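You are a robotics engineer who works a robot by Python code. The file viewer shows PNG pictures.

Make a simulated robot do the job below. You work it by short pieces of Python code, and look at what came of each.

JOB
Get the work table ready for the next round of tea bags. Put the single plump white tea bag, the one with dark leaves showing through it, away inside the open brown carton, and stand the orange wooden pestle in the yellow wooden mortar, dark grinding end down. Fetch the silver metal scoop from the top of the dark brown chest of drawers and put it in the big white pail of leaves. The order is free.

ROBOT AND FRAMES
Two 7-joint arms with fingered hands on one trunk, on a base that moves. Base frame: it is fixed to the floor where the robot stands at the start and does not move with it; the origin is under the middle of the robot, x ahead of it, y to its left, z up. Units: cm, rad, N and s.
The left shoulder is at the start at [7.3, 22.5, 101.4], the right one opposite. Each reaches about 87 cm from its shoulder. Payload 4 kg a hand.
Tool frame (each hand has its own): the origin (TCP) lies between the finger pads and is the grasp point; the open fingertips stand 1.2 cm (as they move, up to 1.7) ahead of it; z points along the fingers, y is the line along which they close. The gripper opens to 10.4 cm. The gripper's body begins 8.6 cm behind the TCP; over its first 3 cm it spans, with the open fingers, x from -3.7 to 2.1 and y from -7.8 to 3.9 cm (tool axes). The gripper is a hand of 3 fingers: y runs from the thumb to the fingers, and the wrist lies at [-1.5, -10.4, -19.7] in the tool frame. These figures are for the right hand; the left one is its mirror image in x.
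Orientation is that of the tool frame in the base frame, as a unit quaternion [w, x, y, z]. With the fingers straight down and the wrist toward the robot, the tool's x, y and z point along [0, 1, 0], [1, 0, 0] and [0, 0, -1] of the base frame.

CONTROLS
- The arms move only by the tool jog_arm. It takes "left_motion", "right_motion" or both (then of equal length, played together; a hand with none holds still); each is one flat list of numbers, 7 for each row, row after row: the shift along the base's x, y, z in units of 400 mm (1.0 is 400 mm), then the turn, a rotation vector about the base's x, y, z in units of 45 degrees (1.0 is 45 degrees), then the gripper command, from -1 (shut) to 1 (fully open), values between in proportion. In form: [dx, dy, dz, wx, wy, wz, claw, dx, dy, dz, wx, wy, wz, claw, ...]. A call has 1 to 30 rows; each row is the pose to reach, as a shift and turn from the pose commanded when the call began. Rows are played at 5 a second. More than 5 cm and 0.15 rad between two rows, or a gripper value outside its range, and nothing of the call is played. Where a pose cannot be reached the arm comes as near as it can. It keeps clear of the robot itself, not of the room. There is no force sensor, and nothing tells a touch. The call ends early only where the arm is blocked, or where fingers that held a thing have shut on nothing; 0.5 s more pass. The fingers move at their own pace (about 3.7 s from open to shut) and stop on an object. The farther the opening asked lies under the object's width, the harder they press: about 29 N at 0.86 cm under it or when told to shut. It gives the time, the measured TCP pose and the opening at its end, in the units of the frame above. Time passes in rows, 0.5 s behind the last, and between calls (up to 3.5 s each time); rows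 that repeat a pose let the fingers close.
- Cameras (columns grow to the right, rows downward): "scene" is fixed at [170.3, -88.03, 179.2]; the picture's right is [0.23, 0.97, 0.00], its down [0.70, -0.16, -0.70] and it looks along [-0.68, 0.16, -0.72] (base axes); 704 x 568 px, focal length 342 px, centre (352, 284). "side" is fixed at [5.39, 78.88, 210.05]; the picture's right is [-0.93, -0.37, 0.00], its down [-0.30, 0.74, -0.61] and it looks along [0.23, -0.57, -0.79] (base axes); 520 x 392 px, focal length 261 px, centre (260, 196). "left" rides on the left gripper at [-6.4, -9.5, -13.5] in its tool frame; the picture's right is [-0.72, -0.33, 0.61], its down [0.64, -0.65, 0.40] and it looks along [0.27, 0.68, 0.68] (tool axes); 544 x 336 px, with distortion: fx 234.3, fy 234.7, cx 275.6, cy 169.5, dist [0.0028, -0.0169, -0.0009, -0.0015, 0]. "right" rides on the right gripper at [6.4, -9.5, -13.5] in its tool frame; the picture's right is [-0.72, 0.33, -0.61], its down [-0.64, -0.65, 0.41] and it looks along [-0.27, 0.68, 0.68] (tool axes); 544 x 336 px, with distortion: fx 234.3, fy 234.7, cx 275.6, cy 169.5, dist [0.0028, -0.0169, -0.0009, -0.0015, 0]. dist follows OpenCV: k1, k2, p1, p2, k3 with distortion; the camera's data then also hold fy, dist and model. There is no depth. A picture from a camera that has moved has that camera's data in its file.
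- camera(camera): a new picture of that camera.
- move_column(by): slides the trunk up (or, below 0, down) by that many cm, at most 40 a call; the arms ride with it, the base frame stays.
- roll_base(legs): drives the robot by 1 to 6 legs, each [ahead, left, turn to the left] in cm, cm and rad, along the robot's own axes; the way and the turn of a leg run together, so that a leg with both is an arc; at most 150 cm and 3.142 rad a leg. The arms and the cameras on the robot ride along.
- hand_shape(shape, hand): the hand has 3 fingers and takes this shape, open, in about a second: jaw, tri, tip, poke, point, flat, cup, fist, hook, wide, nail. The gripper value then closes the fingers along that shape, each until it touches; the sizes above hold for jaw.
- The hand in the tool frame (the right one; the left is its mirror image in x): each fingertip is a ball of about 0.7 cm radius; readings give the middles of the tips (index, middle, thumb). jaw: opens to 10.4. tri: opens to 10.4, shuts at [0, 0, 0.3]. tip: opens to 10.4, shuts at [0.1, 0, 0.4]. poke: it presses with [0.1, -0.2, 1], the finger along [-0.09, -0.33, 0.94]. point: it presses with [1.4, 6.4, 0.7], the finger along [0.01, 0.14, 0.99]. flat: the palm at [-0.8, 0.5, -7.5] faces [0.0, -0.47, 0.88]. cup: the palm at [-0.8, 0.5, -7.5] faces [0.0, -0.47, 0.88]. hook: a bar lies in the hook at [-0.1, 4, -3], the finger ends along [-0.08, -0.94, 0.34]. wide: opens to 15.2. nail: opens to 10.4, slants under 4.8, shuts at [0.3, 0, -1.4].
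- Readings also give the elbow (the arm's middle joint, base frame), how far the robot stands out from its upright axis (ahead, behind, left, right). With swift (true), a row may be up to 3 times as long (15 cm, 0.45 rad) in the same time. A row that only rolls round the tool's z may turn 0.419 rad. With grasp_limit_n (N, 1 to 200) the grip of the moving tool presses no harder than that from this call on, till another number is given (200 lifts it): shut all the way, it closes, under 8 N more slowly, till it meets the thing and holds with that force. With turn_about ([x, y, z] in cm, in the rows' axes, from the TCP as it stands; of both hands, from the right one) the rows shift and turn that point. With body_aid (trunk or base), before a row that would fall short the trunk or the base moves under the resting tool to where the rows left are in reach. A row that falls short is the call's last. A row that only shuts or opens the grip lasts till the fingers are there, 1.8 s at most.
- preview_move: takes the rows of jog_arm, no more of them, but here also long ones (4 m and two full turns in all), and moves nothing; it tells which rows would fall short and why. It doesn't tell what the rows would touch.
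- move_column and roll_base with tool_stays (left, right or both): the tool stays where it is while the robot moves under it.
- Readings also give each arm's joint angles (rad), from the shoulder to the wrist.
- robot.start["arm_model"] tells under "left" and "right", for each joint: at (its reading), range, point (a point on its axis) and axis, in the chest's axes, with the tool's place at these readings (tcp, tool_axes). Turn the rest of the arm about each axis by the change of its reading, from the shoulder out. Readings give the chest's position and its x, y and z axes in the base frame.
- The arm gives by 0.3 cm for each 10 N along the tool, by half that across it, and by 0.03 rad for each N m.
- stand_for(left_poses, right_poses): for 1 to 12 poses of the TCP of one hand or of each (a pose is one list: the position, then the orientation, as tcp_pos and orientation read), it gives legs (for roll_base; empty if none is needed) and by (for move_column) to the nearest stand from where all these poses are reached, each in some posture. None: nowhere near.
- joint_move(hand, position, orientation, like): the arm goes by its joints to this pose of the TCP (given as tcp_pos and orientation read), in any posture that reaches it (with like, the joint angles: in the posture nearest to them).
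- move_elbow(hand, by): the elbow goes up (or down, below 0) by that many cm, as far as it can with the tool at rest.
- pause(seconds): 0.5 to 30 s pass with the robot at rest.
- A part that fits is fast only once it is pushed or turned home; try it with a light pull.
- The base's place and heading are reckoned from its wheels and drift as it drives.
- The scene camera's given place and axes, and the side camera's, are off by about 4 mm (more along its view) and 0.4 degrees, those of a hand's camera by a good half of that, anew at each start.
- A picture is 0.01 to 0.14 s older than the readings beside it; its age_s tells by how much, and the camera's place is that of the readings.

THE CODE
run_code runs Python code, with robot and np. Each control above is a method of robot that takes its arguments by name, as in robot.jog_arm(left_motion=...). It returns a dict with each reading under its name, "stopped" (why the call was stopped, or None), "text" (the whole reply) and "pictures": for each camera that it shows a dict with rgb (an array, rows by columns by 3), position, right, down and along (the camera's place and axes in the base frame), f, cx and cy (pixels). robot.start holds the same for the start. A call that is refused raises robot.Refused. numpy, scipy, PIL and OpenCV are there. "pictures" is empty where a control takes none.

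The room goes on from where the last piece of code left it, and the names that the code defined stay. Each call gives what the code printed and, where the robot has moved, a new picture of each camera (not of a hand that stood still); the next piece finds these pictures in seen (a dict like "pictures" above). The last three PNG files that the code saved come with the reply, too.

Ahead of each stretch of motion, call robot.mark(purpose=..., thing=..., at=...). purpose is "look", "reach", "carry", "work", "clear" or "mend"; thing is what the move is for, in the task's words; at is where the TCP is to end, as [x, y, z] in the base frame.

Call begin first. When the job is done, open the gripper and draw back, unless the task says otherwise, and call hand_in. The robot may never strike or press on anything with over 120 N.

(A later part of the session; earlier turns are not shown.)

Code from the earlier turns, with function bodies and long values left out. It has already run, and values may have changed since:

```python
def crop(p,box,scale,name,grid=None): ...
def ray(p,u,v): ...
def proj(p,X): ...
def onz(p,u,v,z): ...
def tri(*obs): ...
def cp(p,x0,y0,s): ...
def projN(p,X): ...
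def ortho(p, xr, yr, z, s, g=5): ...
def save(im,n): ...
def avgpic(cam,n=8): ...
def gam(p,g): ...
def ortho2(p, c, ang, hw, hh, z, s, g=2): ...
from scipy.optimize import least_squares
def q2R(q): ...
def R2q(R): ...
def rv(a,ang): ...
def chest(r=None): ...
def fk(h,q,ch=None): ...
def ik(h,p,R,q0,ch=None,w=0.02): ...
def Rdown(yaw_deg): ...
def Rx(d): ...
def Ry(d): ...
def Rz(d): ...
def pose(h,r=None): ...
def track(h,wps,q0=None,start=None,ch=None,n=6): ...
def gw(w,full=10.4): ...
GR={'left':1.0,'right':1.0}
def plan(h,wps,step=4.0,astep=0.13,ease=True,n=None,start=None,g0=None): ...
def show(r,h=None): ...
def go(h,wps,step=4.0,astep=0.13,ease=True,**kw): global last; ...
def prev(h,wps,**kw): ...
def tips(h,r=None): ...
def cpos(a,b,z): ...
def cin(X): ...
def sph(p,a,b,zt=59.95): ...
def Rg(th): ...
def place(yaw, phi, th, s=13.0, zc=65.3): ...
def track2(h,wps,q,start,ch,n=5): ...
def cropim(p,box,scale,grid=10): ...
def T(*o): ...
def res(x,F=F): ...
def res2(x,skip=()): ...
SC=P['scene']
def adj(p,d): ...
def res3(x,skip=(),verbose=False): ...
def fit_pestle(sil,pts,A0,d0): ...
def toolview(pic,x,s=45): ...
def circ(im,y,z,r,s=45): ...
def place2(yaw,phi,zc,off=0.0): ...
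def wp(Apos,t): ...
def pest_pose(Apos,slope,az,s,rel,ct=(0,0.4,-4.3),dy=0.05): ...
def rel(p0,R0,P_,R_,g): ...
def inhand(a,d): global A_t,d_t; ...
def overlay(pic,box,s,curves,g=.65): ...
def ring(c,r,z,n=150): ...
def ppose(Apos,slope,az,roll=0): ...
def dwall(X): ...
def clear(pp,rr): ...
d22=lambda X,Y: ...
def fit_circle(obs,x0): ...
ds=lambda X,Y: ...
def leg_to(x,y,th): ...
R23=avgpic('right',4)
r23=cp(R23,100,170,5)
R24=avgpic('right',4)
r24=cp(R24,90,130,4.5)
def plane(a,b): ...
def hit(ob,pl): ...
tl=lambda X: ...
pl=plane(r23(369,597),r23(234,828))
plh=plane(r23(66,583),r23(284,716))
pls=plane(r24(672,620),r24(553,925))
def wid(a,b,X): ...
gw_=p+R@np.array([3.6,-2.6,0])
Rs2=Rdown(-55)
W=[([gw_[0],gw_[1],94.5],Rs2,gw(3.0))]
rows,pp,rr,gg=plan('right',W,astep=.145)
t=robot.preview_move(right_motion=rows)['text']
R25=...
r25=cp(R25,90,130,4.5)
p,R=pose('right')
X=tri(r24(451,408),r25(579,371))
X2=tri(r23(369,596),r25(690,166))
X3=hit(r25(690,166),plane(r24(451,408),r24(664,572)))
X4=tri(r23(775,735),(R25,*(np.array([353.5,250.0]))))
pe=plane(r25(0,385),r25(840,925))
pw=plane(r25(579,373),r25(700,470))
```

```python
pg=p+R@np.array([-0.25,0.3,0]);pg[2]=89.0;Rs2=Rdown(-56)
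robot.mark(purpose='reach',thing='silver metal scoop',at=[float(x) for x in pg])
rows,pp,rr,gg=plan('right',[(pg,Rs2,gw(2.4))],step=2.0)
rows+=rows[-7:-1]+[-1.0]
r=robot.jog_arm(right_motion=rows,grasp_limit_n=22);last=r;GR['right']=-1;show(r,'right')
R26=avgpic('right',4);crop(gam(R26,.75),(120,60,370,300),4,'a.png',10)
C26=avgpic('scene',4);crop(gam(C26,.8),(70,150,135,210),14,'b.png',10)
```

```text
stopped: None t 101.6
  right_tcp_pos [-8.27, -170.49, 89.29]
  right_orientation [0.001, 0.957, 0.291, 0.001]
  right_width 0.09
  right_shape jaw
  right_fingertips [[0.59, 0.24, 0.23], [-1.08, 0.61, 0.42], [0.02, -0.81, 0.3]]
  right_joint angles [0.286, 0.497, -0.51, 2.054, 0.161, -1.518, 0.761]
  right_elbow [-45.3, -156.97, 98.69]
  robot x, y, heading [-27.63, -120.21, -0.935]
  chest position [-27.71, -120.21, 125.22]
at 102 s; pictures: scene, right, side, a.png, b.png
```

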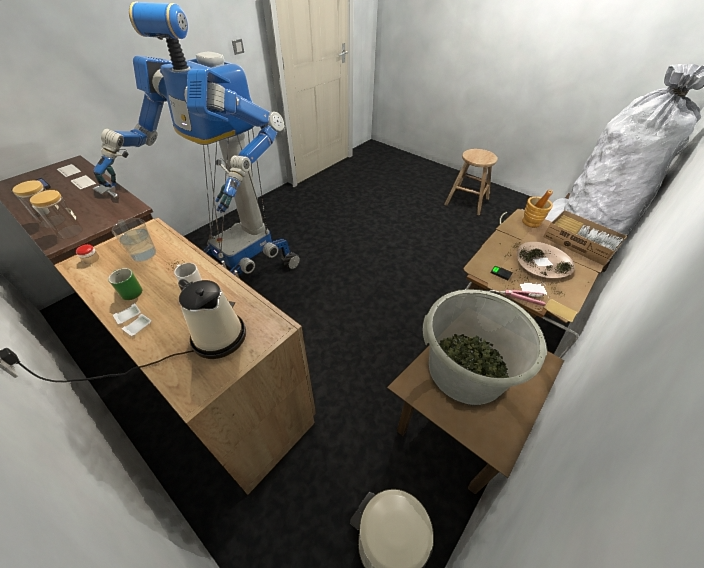

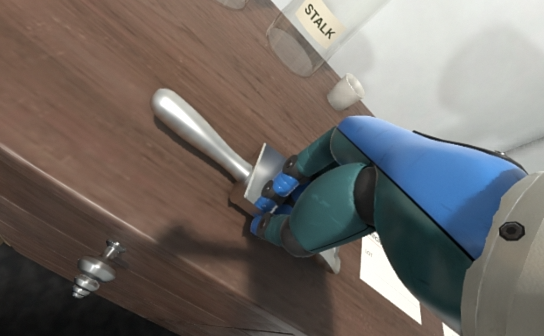

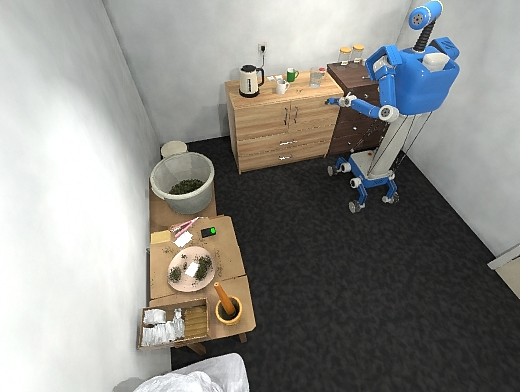

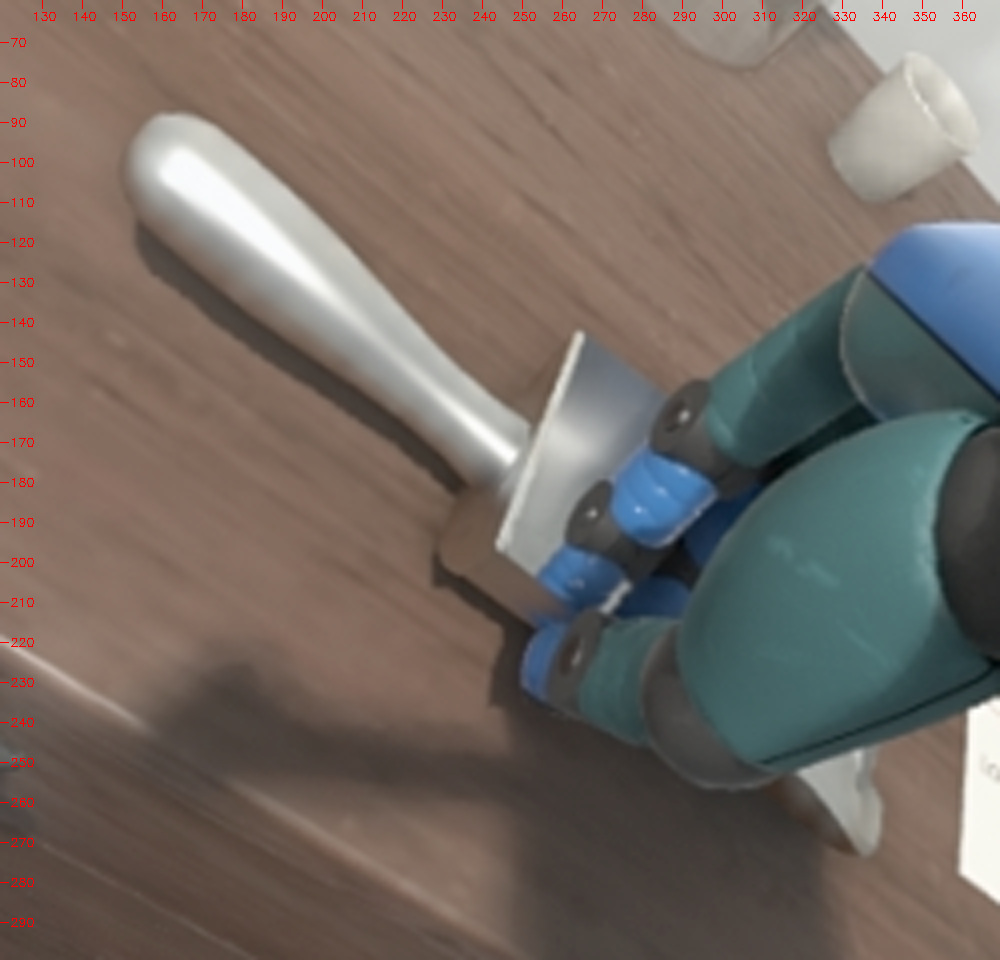

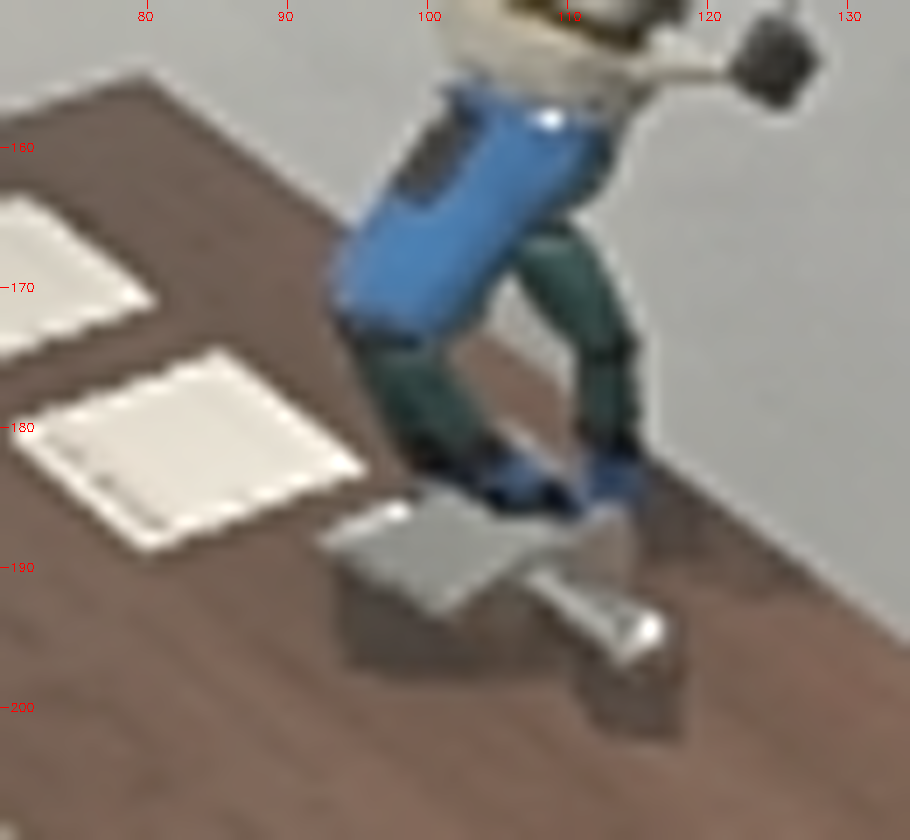

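```python
p,R=pose('right');r26=cp(R26,120,60,4)
for y in (-0.5,-0.25,0.1): print(y,tl(hit(r26(500,548),(p+R[:,1]*y,R[:,1]))),tl(hit(r26(565,602),(p+R[:,1]*y,R[:,1]))))
print('was',tl(X[0]),(proj(R26,X[0])-[120,60]+.5)*4,(proj(R26,X2[0])-[120,60]+.5)*4)
print([(proj(R26,t)-[120,60]+.5)*4 for t in tips('right')])
crop(gam(R26,.6),(225,170,305,245),12,'a.png',10)
```

```text
-0.5 [ 2.4 -0.5 -0.7] [ 0.88 -0.5  -0.67]
-0.25 [ 2.29 -0.25 -0.34] [ 0.72 -0.25 -0.31]
0.1 [2.14 0.1  0.15] [0.51 0.1  0.19]
was [ 2.31 -0.15 -0.69] [512.154 536.881] [590.376 341.141]
[array([563.309, 594.475]), array([627.36 , 633.772]), array([562.685, 658.486])]
at 102 s; pictures: a.png
```

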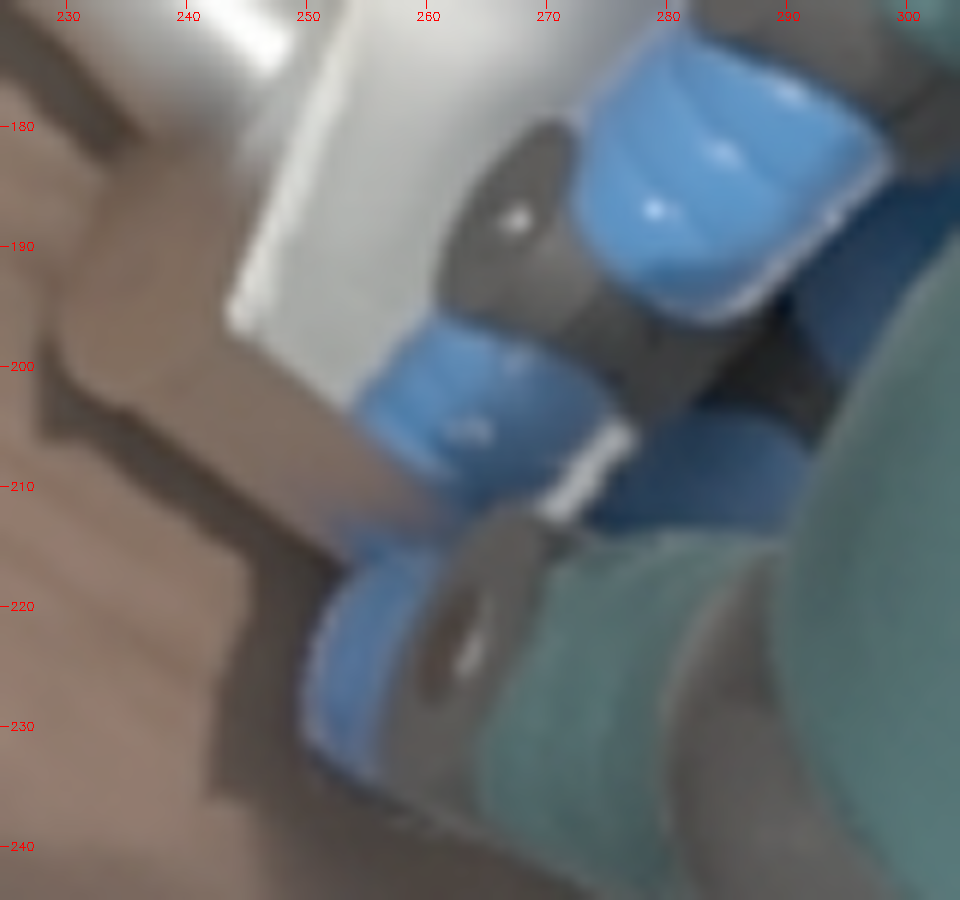

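```python
robot.mark(purpose='carry',thing='silver metal scoop',at=[103.0,-19.0,52.0])
r=go('right',[(p+[0,0,4.0],None,-1)],step=1.0)
R27=avgpic('right',4);crop(gam(R27,.75),(120,60,370,300),4,'a.png',10)
C27=avgpic('scene',4);crop(gam(C27,.8),(70,150,135,210),14,'b.png',10)
```

```text
5 rows
stopped: None t 103.1
  right_tcp_pos [-8.4, -170.4, 92.91]
  right_orientation [-0.003, 0.957, 0.29, -0.001]
  right_width 0.01
  right_shape jaw
  right_fingertips [[0.69, 0.45, 0.32], [-1.1, 0.6, 0.29], [0.16, -0.61, 0.21]]
  right_joint angles [0.335, 0.497, -0.468, 2.115, 0.211, -1.635, 0.747]
  right_elbow [-44.49, -158.21, 99.3]
  robot x, y, heading [-27.63, -120.2, -0.935]
  chest position [-27.65, -120.26, 125.32]
at 103 s; pictures: scene, right, side, a.png, b.png
```

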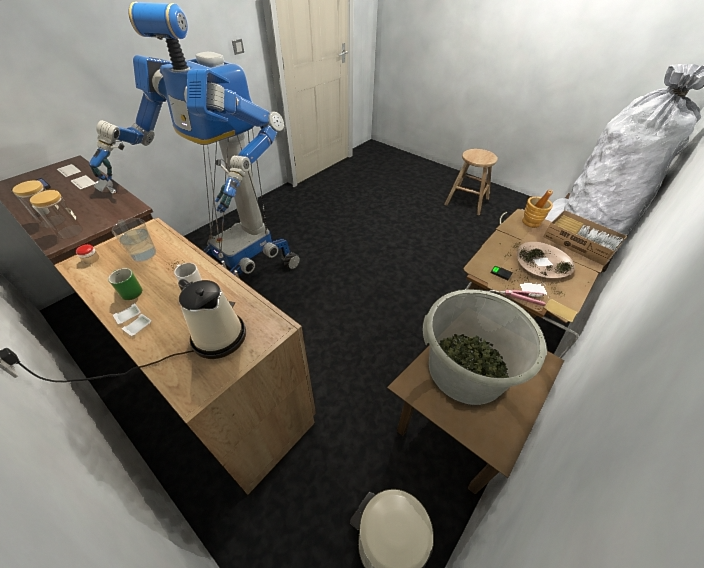

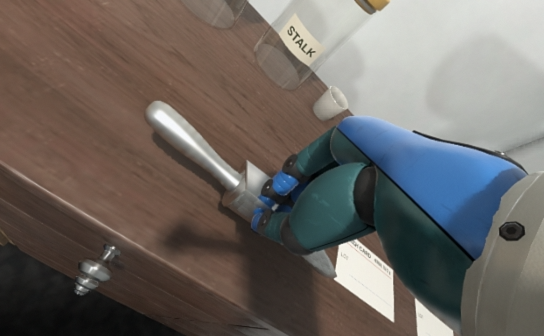

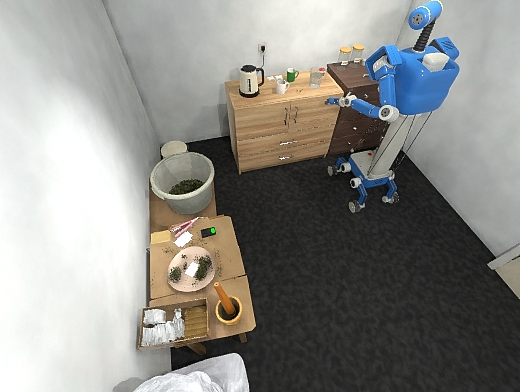

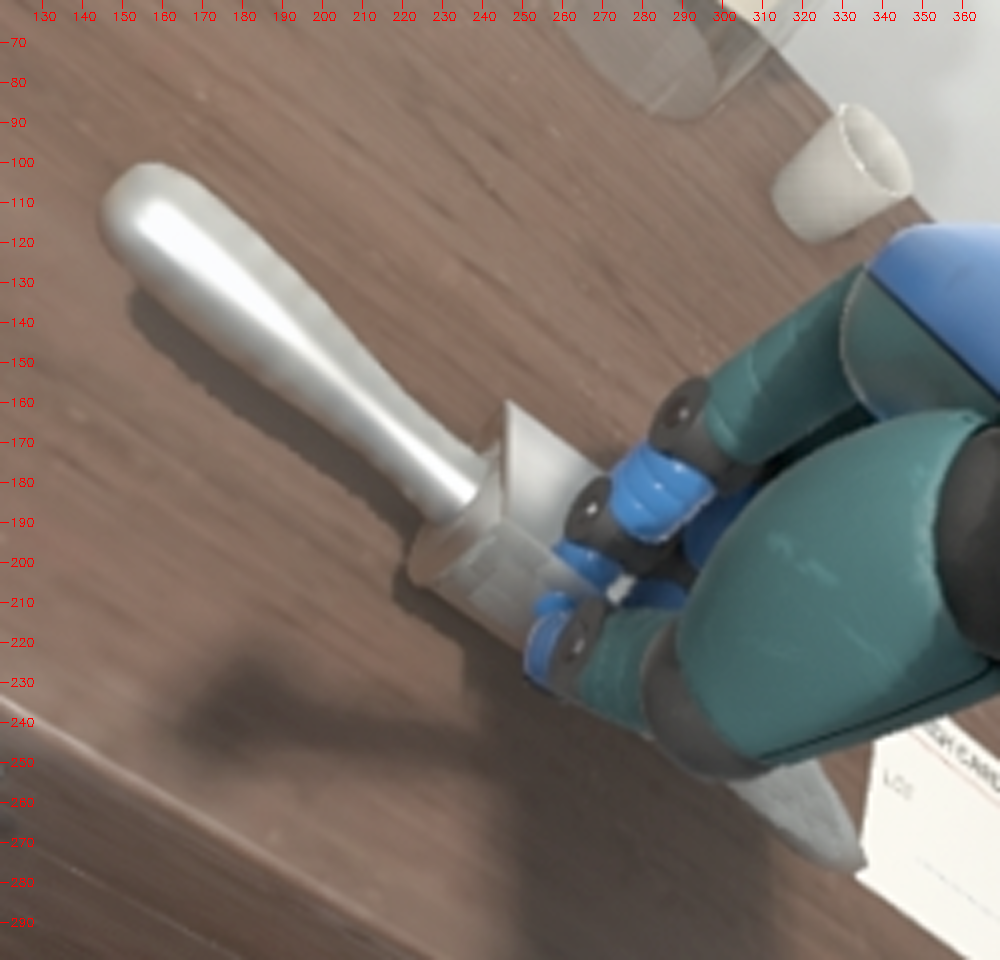

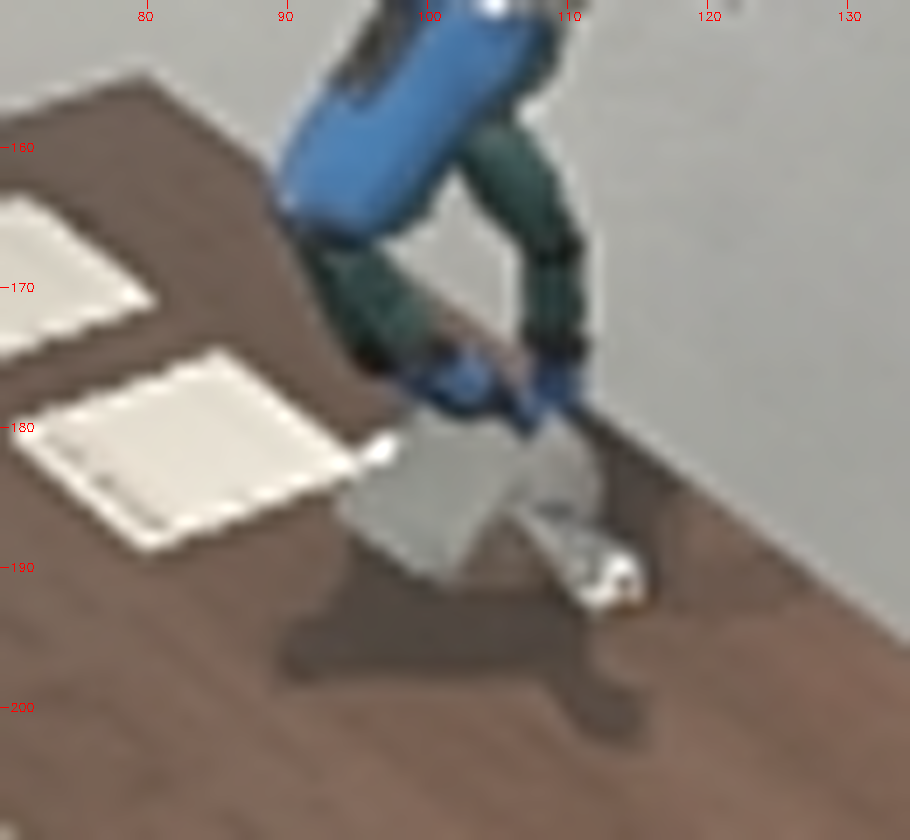

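```python
r=robot.pause(seconds=5);last=r;show(r,'right')
R28=avgpic('right',4)
save(np.hstack([cropim(gam(q,.75),(135,85,345,290),3.6) for q in (R27,R28)]),'a.png')
```

```text
stopped: None t 108.1
  right_tcp_pos [-8.39, -170.42, 92.9]
  right_orientation [-0.003, 0.957, 0.29, -0.001]
  right_width 0.07
  right_shape jaw
  right_fingertips [[0.69, 0.45, 0.32], [-1.12, 0.47, 0.23], [0.16, -0.61, 0.21]]
  right_joint angles [0.335, 0.497, -0.468, 2.114, 0.211, -1.634, 0.747]
  right_elbow [-44.49, -158.21, 99.3]
  robot x, y, heading [-27.63, -120.2, -0.935]
  chest position [-27.64, -120.26, 125.32]
at 108 s; pictures: scene, side, a.png
```

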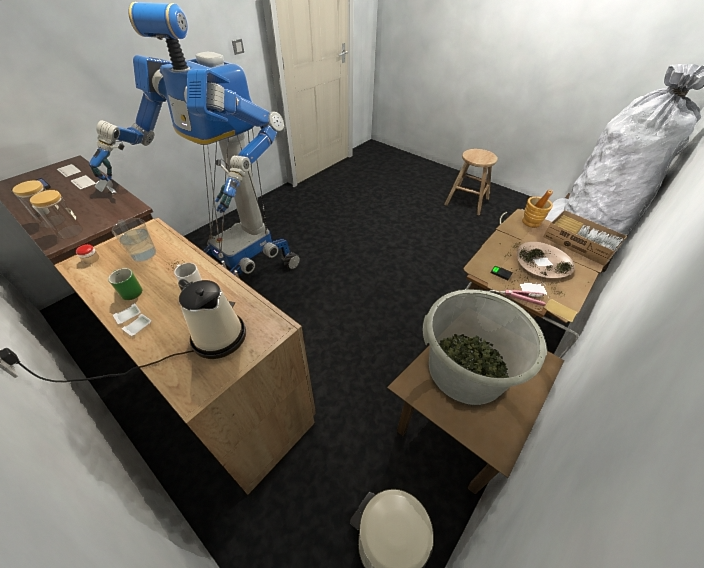

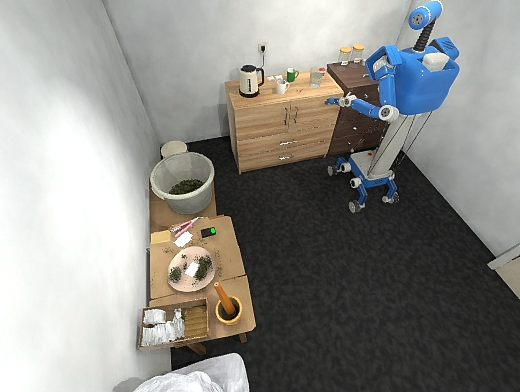

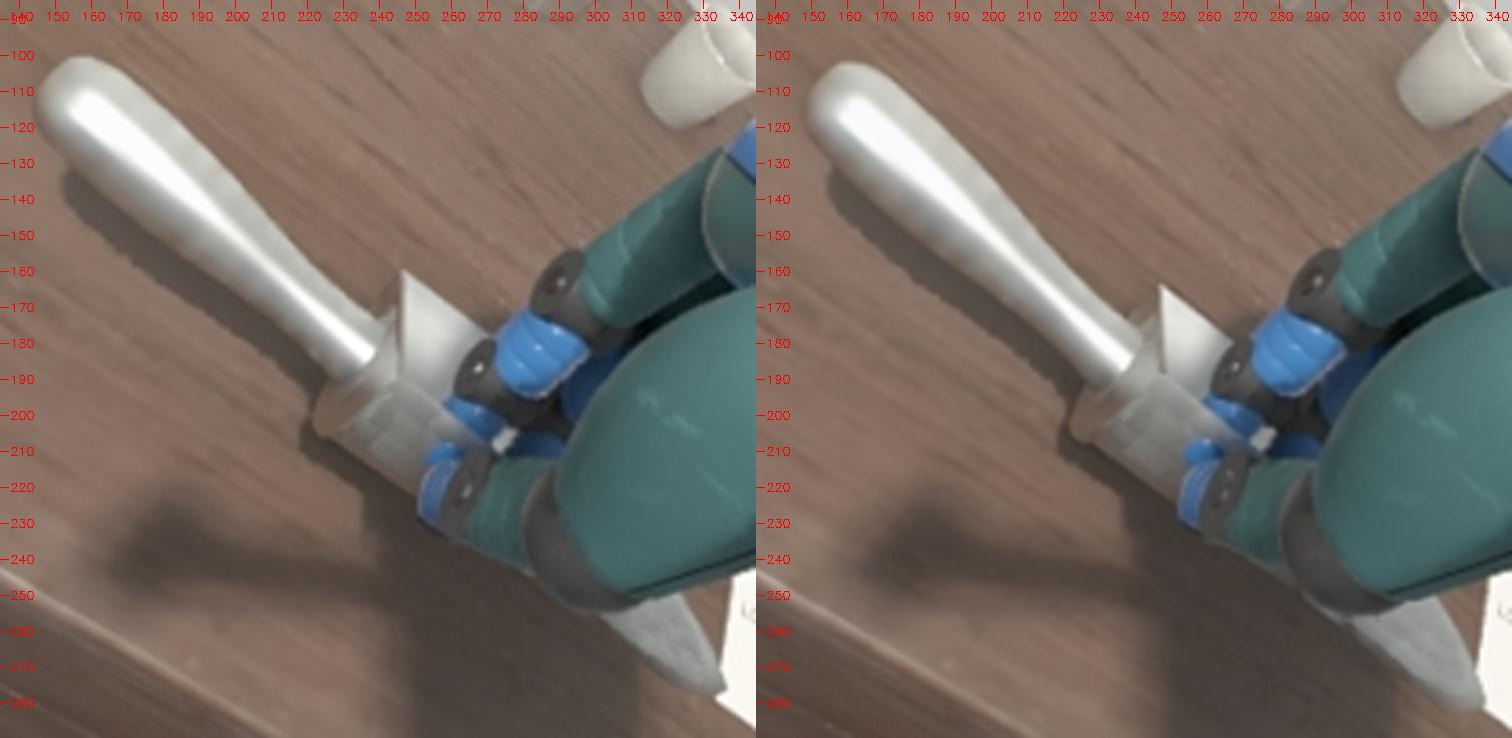

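```python
p,R=pose('right')
print('jug',onz(SC,143,254,83),'mug',onz(SC,188,284,83),'kettle',onz(SC,218,337,83))
way=[(-14,-86,np.radians(-31)),(21,-62,np.radians(2)),(55.7,-53.7,np.radians(35))]
def legs_for(way):
    bx,by,bh=last['robot x, y, heading'];L=[];tr=[]
    for x,y,th in way:
        dth=th-bh;d=Rz(np.degrees(-bh-dth/2))[:2,:2]@np.array([x-bx,y-by])/np.sinc(dth/2/np.pi)
        L.append([float(d[0]),float(d[1]),float(dth)])
        for t in (.25,.5,.75,1): tr.append((*(np.array([bx,by])+Rz(np.degrees(bh+dth*t/2))[:2,:2]@d*t*np.sinc(dth*t/2/np.pi)),bh+dth*t))
        bx,by,bh=x,y,th
    return L,tr
L,tr=legs_for(way);print(L)
n=np.array([-.596,.803])
for x,y,h in tr:
    Rm=Rz(np.degrees(h))[:2,:2];f=lambda v:np.array([x,y])+Rm@v
    print(np.round([x,y,np.degrees(h)]),'hand',f([52,-14.4]).round(),'scoop gap',min((f(v)-[16.6,-147.7])@n for v in ([57,-3],[57,-26])).round(1),'base gap',min((f(v)-[16.6,-147.7])@n for v in ([27,28],[27,-28],[-33,-28])).round(1))
ch=(np.array([55.7,-53.7,110.3]),Rz(35))
f3=np.array([np.cos(np.radians(35)),np.sin(np.radians(35)),0]);PC=np.array([104.8,-19.3,0])
o=track2('right',[(PC+f3*1+[0,0,80],Rdown(45)@Rx(8)),(PC+f3*1+[0,0,52],Rdown(45)@Rx(12))],np.array(last['right_joint angles']),(np.array([106.3,-35.8,84]),Rdown(32.5)),ch)
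for x in o: print(x,fk('right',x[0],ch)[2][5])
print((Rdown(45)@Rx(12))[:,2])
```

```text
jug [  42.14  -150.167   83.   ] mug [  65.218 -129.63    83.   ] kettle [  93.865 -117.178   83.   ]
[[-13.011273054639645, 34.6956774108022, 0.3939479318817579], [28.265111316768827, 32.44544908377136, 0.5759586531581288], [36.03649513771814, -3.1832014145396914, 0.5759586531581287]]
[ -23. -112.  -48.] hand [   1. -160.] scoop gap -7.1 base gap 22.5
[ -19. -104.  -42.] hand [  10. -149.] scoop gap -4.4 base gap 24.7
[-16. -95. -37.] hand [  17. -138.] scoop gap -0.3 base gap 27.9
[-14. -86. -31.] hand [  23. -125.] scoop gap 5.2 base gap 32.1
[ -4. -82. -23.] hand [  38. -115.] scoop gap 2.8 base gap 27.6
[  5. -77. -14.] hand [  52. -103.] scoop gap 3.2 base gap 25.3
[ 14. -70.  -6.] hand [ 64. -90.] scoop gap 6.5 base gap 25.4
[ 21. -62.   2.] hand [ 73. -75.] scoop gap 12.4 base gap 27.8
[ 30. -62.  10.] hand [ 84. -67.] scoop gap 12.4 base gap 23.9
[ 39. -60.  18.] hand [ 93. -58.] scoop gap 14.4 base gap 21.8
[ 48. -58.  27.] hand [100. -47.] scoop gap 18.5 base gap 21.7
[ 56. -54.  35.] hand [107. -36.] scoop gap 24.6 base gap 23.4
(array([ 0.835,  0.286, -0.657,  1.521,  0.445, -1.552,  0.693]), np.float64(3.3294083423045215e-05), np.float64(0.2809776037656684), array([ 98.196, -55.741,  91.585])) [101.311 -25.159 100.99 ]
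(array([ 0.787, -0.012, -0.791,  0.537,  0.372, -0.761,  0.57 ]), np.float64(4.771080272209019e-05), np.float64(0.3889418196298449), array([ 90.664, -49.812,  88.836])) [102.36  -24.111  73.469]
[-0.147 -0.147 -0.978]
at 108 s; pictures: none, as the robot has not moved
```

```python
robot.mark(purpose='carry',thing='silver metal scoop',at=[104.0,-20.0,52.0])
r=go('right',[(p+[0,0,6.0],None,-1)],step=1.8)
R29=avgpic('right',2)
dif=np.abs(R29['rgb'][185:205,232:250].astype(float)-R28['rgb'][185:205,232:250]).mean();print(dif)
save(np.hstack([cropim(gam(q,.75),(135,85,345,290),3) for q in (R28,R29)]),'a.png')
```

```text
5 rows
stopped: None t 109.4
  right_tcp_pos [-8.33, -170.53, 98.75]
  right_orientation [-0.003, 0.957, 0.29, -0.001]
  right_width 0.01
  right_shape jaw
  right_fingertips [[0.5, 0.42, 0.34], [-1.12, 0.47, 0.23], [0.02, -0.53, 0.15]]
  right_joint angles [0.436, 0.49, -0.4, 2.18, 0.286, -1.799, 0.733]
  right_elbow [-42.12, -160.31, 100.78]
  robot x, y, heading [-27.63, -120.2, -0.935]
  chest position [-27.63, -120.26, 125.32]
11.092592592592593
at 109 s; pictures: scene, right, side, a.png
```

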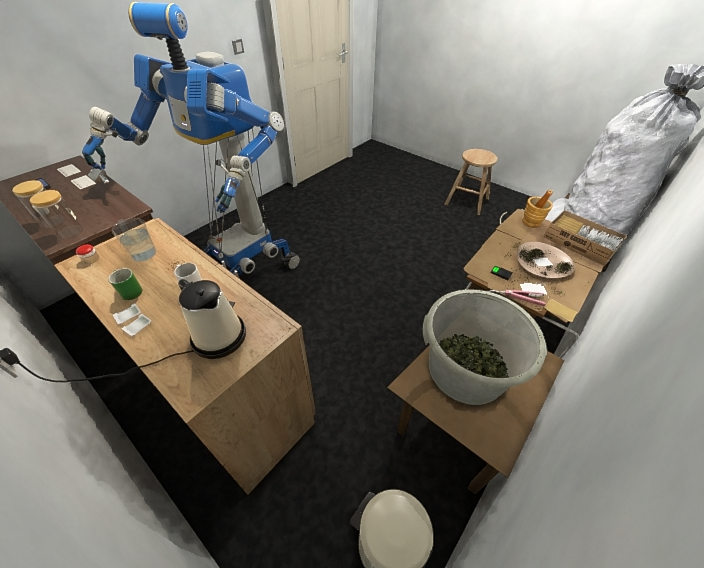

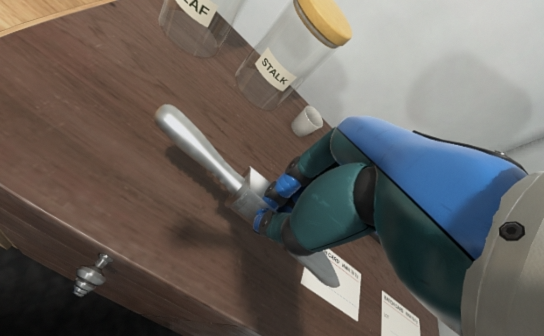

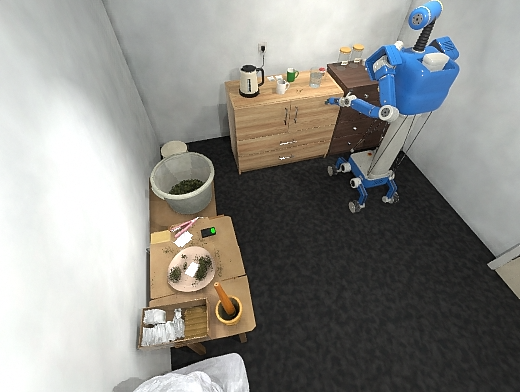

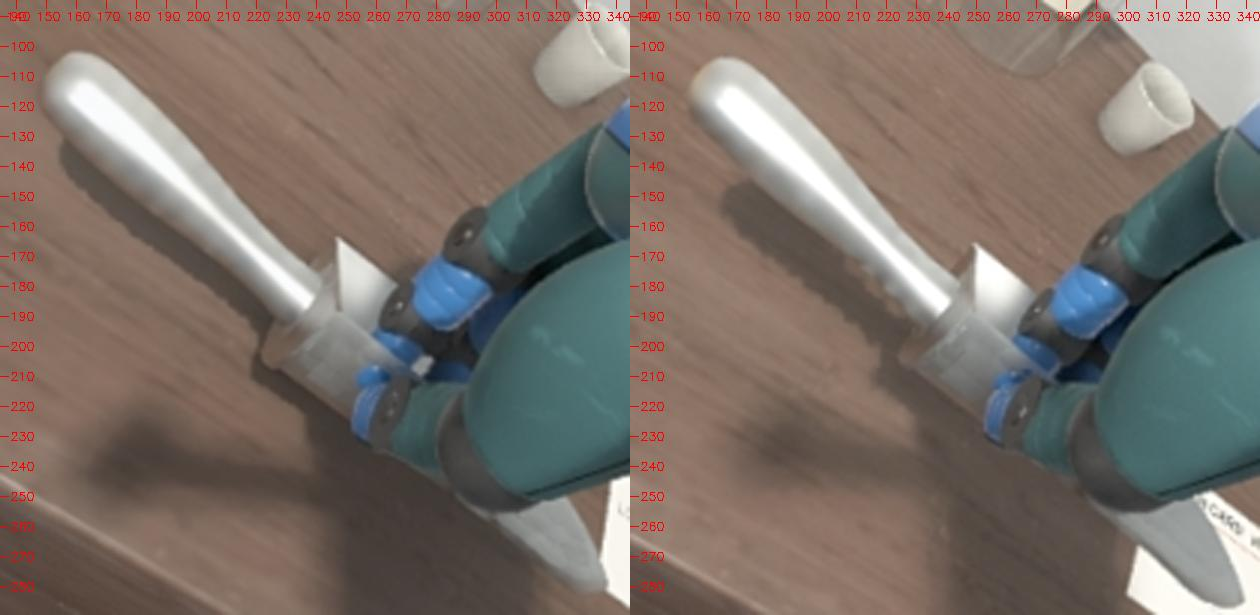

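```python
way=[(-17,-84,np.radians(-31)),(19,-60,np.radians(2)),(55.0,-53.7,np.radians(35))]
L,tr=legs_for(way);print(L)
r=robot.roll_base(legs=L);last=r;show(r,'right')
R30=avgpic('right',2)
save(np.hstack([cropim(gam(q,.75),(135,85,345,300),3) for q in (R29,R30)]),'a.png')
```

```text
[[-16.59948328744692, 34.153286480525075, 0.3939479318817579], [29.24677132459638, 32.69932362365451, 0.5759586531581288], [36.64305577099157, -5.524573327234426, 0.5759586531581287]]
stopped: None t 116.8
  right_tcp_pos [104.9, -32.14, 98.83]
  right_orientation [-0.001, 0.461, 0.887, -0.003]
  right_width 0.07
  right_shape jaw
  right_fingertips [[0.58, 0.46, 0.3], [-1.04, 0.44, 0.33], [-0.06, -0.65, 0.13]]
  right_joint angles [0.436, 0.49, -0.4, 2.18, 0.286, -1.799, 0.733]
  right_elbow [95.31, -65.88, 100.55]
  robot x, y, heading [54.87, -52.16, 0.654]
  chest position [55.03, -52.2, 125.39]
at 117 s; pictures: scene, right, left, side, a.png
```

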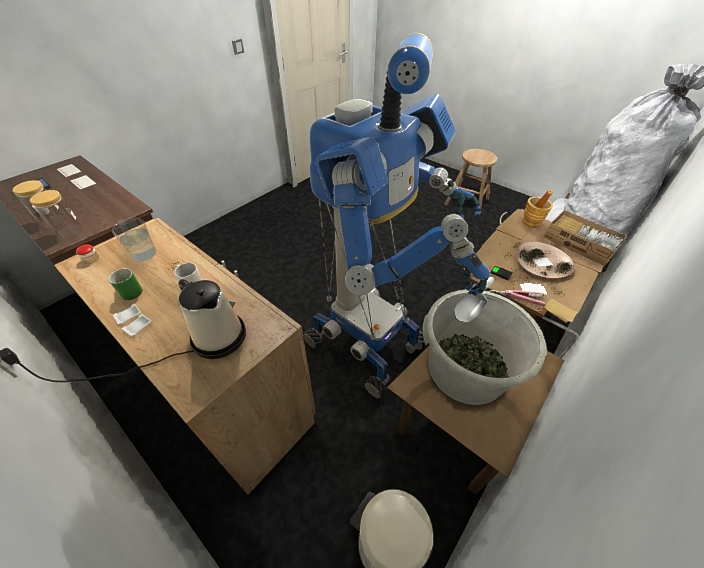

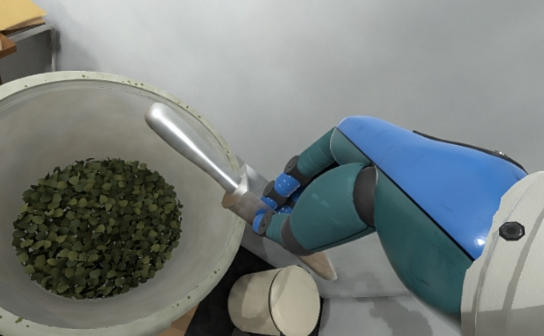

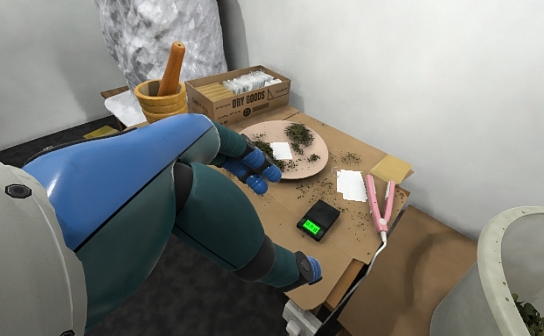

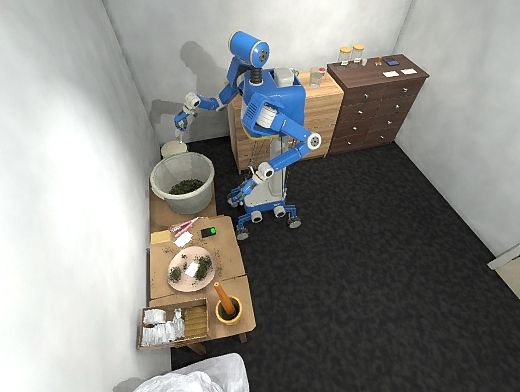

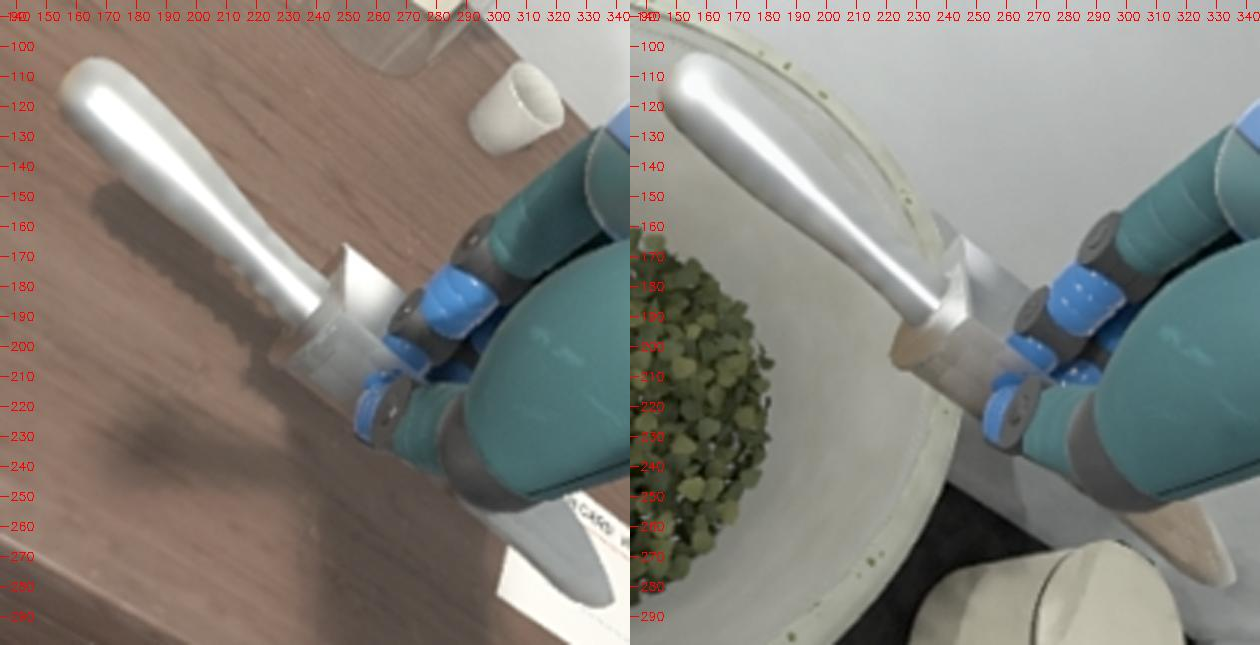

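```python
def fitc(pts,z,pic):
    X=np.array([onz(pic,u,v,z)[:2] for u,v in pts]);s=least_squares(lambda x:np.linalg.norm(X-x[:2],axis=1)-x[2],[105,-19,18]);print(z,s.x,s.fun.round(1));return s.x
lv=[(100,159),(145,165),(172,188),(181,225),(165,262),(130,289),(85,298),(45,287),(17,258),(15,220),(28,188),(60,167)]
rm=[(0,101),(30,86),(80,79),(130,89),(180,115),(228,185),(226,235),(205,278),(160,312),(90,326),(30,318)]
cl=fitc(lv,46.3,R30);cr=fitc(rm,70.8,R30)
save(overlay(R30,(0,40,300,336),3,[(ring(cr,cr[2],70.8),(255,0,0)),(ring(cl,cl[2],46.3),(255,0,0))],.8),'a.png')
PC=np.r_[(cl[:2]+cr[:2])/2,0]
p,R=pose('right');c0,cR=chest()
for dz in (-12,-16):
  for yaw in (40,55):
    ch=(c0+[0,0,dz],cR);Rr=Rdown(yaw)
    o=track2('right',[(PC+[0,0,76],Rr@Rx(4)),(PC+[0,0,52],Rr@Rx(10))],np.array(last['right_joint angles']),(p+[0,0,dz],R),ch)
    x=o[-1];pts=fk('right',x[0],ch)[2];seg=pts[3]+np.linspace(0,1,40)[:,None]*(pts[5]-pts[3])
    print(dz,yaw,x[0].round(2),round(x[1],2),pts[3],pts[5],'forearm axis to rim',np.hypot(np.linalg.norm(seg[:,:2]-PC[:2],axis=1)-20.5,seg[:,2]-71).min())
print(last['left_tcp_pos'])
```

```text
46.3 [104.28  -18.337  16.332] [-0.5  0.3  0.1 -0.1 -0.1  0.   0.   0.   0.1 -0.2  0.3 -0.1]
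70.8 [102.993 -18.508  19.583] [-0.2  0.3  0.6  0.1 -0.6 -0.5  0.1  0.8  0.5 -0.4 -0.6]
-12 40 [ 0.66  0.02 -0.75  0.63  0.17 -0.75  0.76] 0.0 [ 89.006 -49.868  89.251] [ 99.348 -23.98   73.243] forearm axis to rim 8.73396561056815
-12 55 [ 0.66  0.04 -0.7   0.62  0.34 -0.68  0.35] 0.0 [ 89.478 -50.319  89.247] [100.934 -24.902  73.242] forearm axis to rim 8.657385277889722
-16 40 [ 0.62  0.12 -0.78  0.9   0.21 -0.93  0.79] 0.0 [ 90.649 -52.76   84.621] [ 99.348 -23.98   73.243] forearm axis to rim 6.976298505417662
-16 55 [ 0.61  0.13 -0.74  0.9   0.34 -0.85  0.42] 0.0 [ 90.901 -53.281  84.528] [100.933 -24.902  73.242] forearm axis to rim 6.840679327069901
[52.68, -4.96, 88.22]
at 117 s; pictures: a.png
```

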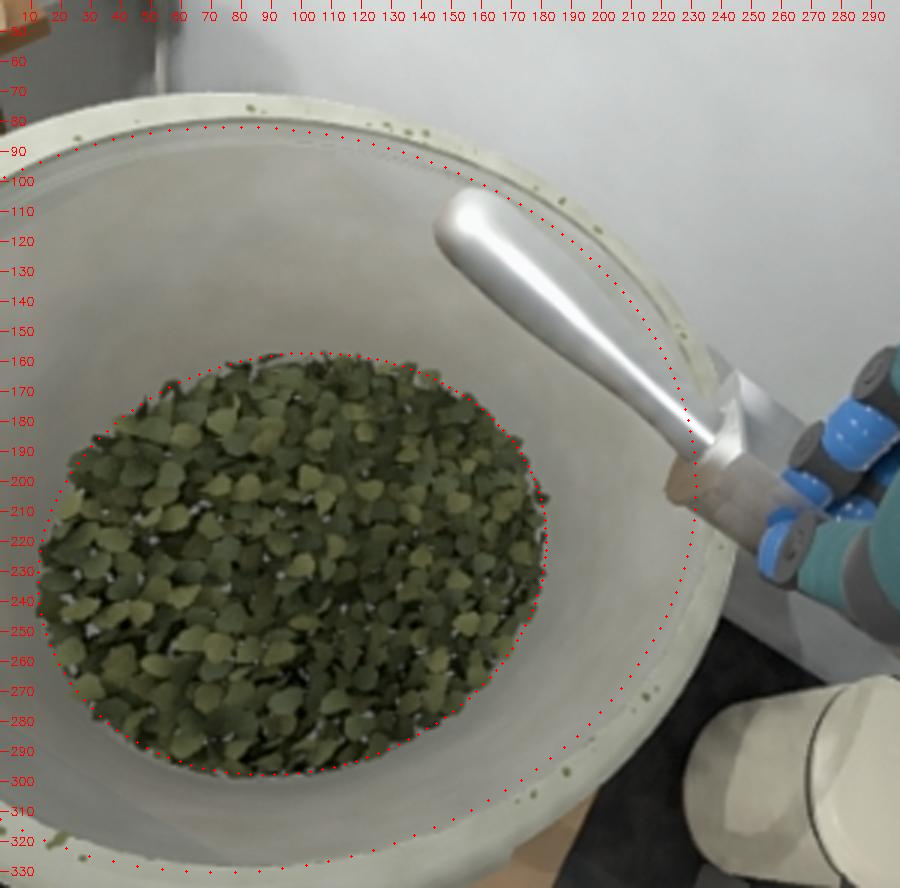

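```python
PC=np.array([103.8,-18.4,0])
robot.mark(purpose='carry',thing='silver metal scoop',at=[103.8,-18.4,51.0])
r=robot.move_column(by=-12);last=r;show(r,'right')
Rr=Rdown(42)
W=[(PC+[0,-.5,77],Rr@Rx(3),-1),(PC+[0,0,61],Rr@Rx(8),-1)]
rows,pp,rr,gg=plan('right',W+[(PC+[0,0,50.5],Rr@Rx(10),-1)],step=3);t=robot.preview_move(right_motion=rows)['text'];print(t)
if t.startswith('every row'):
    r=go('right',W,step=3)
    R31=avgpic('right',3)
    save(np.hstack([ortho(gam(q,.6),(88,120),(-34,-2),47,22,4) for q in (R30,R31)]),'a.png')
```

```text
stopped: None t 118.8
  right_tcp_pos [104.88, -32.24, 86.99]
  right_orientation [-0.001, 0.461, 0.887, -0.003]
  right_width 0.02
  right_shape jaw
  right_fingertips [[0.58, 0.55, 0.27], [-1.18, 0.58, 0.28], [-0.06, -0.65, 0.13]]
  right_joint angles [0.436, 0.49, -0.4, 2.182, 0.286, -1.801, 0.733]
  right_elbow [95.25, -65.89, 88.72]
  robot x, y, heading [54.87, -52.16, 0.654]
  chest position [55.08, -52.4, 113.37]
every row is in reach
right fingertips at the last pose, as now bent (base frame): [[103.7, -17.6, 49.9], [105.0, -18.8, 49.9], [103.4, -18.7, 50.2]]
12 rows
stopped: None t 121.7
  right_tcp_pos [103.78, -18.32, 60.87]
  right_orientation [-0.027, 0.408, 0.91, -0.063]
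  right_width 0.09
  right_shape jaw
  right_fingertips [[0.19, 0.47, 0.2], [-1.13, 0.52, 0.31], [-0.26, -0.53, 0.27]]
  right_joint angles [0.581, 0.194, -0.756, 1.161, 0.194, -1.07, 0.764]
  right_elbow [91.89, -55.31, 88.06]
  robot x, y, heading [54.87, -52.16, 0.654]
  chest position [55.22, -52.22, 113.4]
at 122 s; pictures: scene, right, left, side, a.png
```

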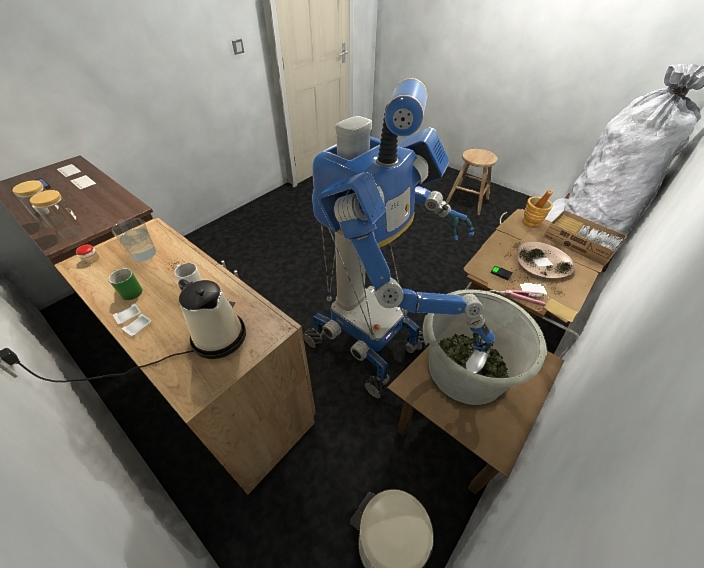

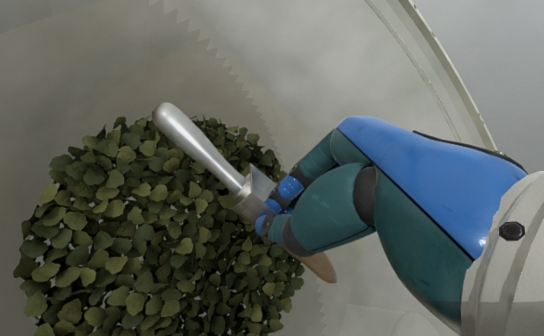

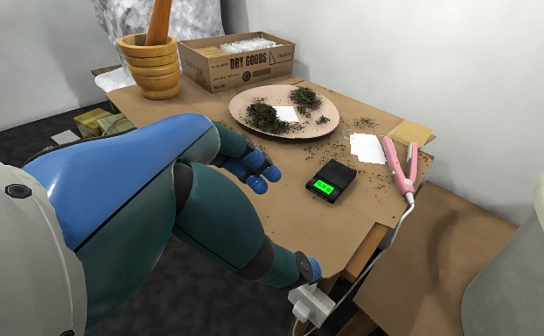

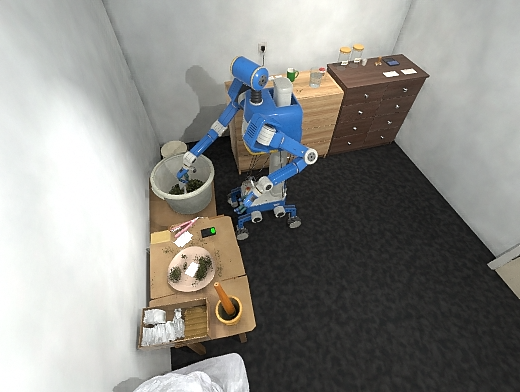

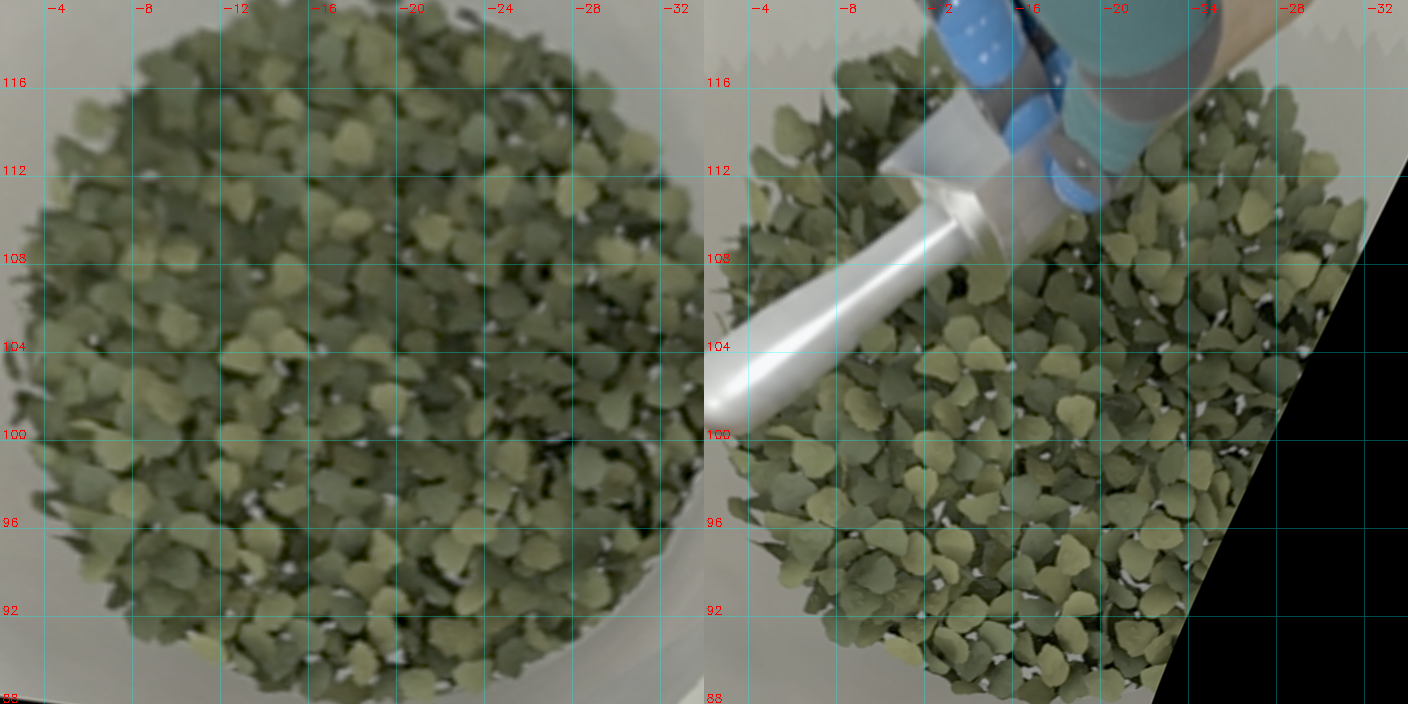

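```python
def oo(pic,X,Y): return (pic,*proj(pic,[120-Y/22,-2-X/22,47]))
for a,b in [((388,400),(371,413)),((240,355),(232,362)),((435,232),(415,248)),((578,192),(550,212)),((228,476),(218,483)),((515,462),(494,468))]: print(tri(oo(R30,*a),oo(R31,*b)))
q=track('right',[(PC+[0,0,53],Rr@Rx(8))]);pts=fk('right',q)[2];seg=pts[3]+np.linspace(0,1,40)[:,None]*(pts[5]-pts[3]);print(np.hypot(np.linalg.norm(seg[:,:2]-PC[:2],axis=1)-20.5,seg[:,2]-71).min())
```

```text
(array([102.29, -18.9 ,  43.07]), [0.04, 0.04])
(array([104.26, -12.17,  44.77]), [0.09, 0.09])
(array([110.29, -21.2 ,  43.88]), [0.1, 0.1])
(array([112.22, -28.03,  43.7 ]), [0.07, 0.07])
(array([ 98.78, -10.75,  41.8 ]), [0.04, 0.04])
(array([ 99.25, -25.09,  43.97]), [0.0, 0.0])
[103.8 -18.4  53. ] q [ 0.63  0.07 -0.78  0.75  0.16 -0.78  0.77] err 0.00 marg 0.47 elbow [ 90. -52.  89.] wrist [ 99. -25.  74.]
8.536680966706749
at 122 s; pictures: none, as the robot has not moved
```

```python
tg=PC+[0,0,48.6]
q=track('right',[(tg,Rr@Rx(8))]);pts=fk('right',q)[2];seg=pts[3]+np.linspace(0,1,40)[:,None]*(pts[5]-pts[3]);cl_=np.hypot(np.linalg.norm(seg[:,:2]-PC[:2],axis=1)-20.5,seg[:,2]-71).min();print(cl_)
W=[(PC+[0,0,52],Rr@Rx(8),-1,2.8),(tg,Rr@Rx(8),-1,1.3)]
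rows,pp,rr,gg=plan('right',W);t=robot.preview_move(right_motion=rows)['text'];print(t)
if t.startswith('every row') and cl_>6.5:
    robot.mark(purpose='carry',thing='silver metal scoop',at=[float(x) for x in tg])
    r=go('right',W)
    R32=avgpic('right',3);crop(gam(R32,.6),(100,50,380,320),3.5,'a.png',10)
    C32=avgpic('scene',3);crop(gam(C32,.8),(380,275,560,420),5,'b.png',10)
```

```text
[103.8 -18.4  48.6] q [ 0.8  -0.1  -1.03  0.19  0.42 -0.43  0.8 ] err 0.28 marg 0.15 elbow [ 87. -45.  92.] wrist [ 99. -25.  70.]
7.676504416166721
every row is in reach
right fingertips at the last pose, as now bent (base frame): [[104.1, -17.9, 48.2], [105.0, -19.0, 48.1], [103.5, -18.9, 48.4]]
7 rows
stopped: None t 123.8
  right_tcp_pos [103.82, -18.6, 48.62]
  right_orientation [-0.029, 0.403, 0.912, -0.066]
  right_width 0.06
  right_shape jaw
  right_fingertips [[0.4, 0.42, 0.31], [-1.14, 0.46, 0.19], [-0.11, -0.72, 0.25]]
  right_joint angles [0.836, -0.152, -0.874, 0.07, 0.38, -0.386, 0.691]
  right_elbow [86.87, -43.12, 92.74]
  robot x, y, heading [54.87, -52.16, 0.654]
  chest position [55.1, -52.3, 113.25]
at 125 s; pictures: scene, right, side, a.png, b.png
```

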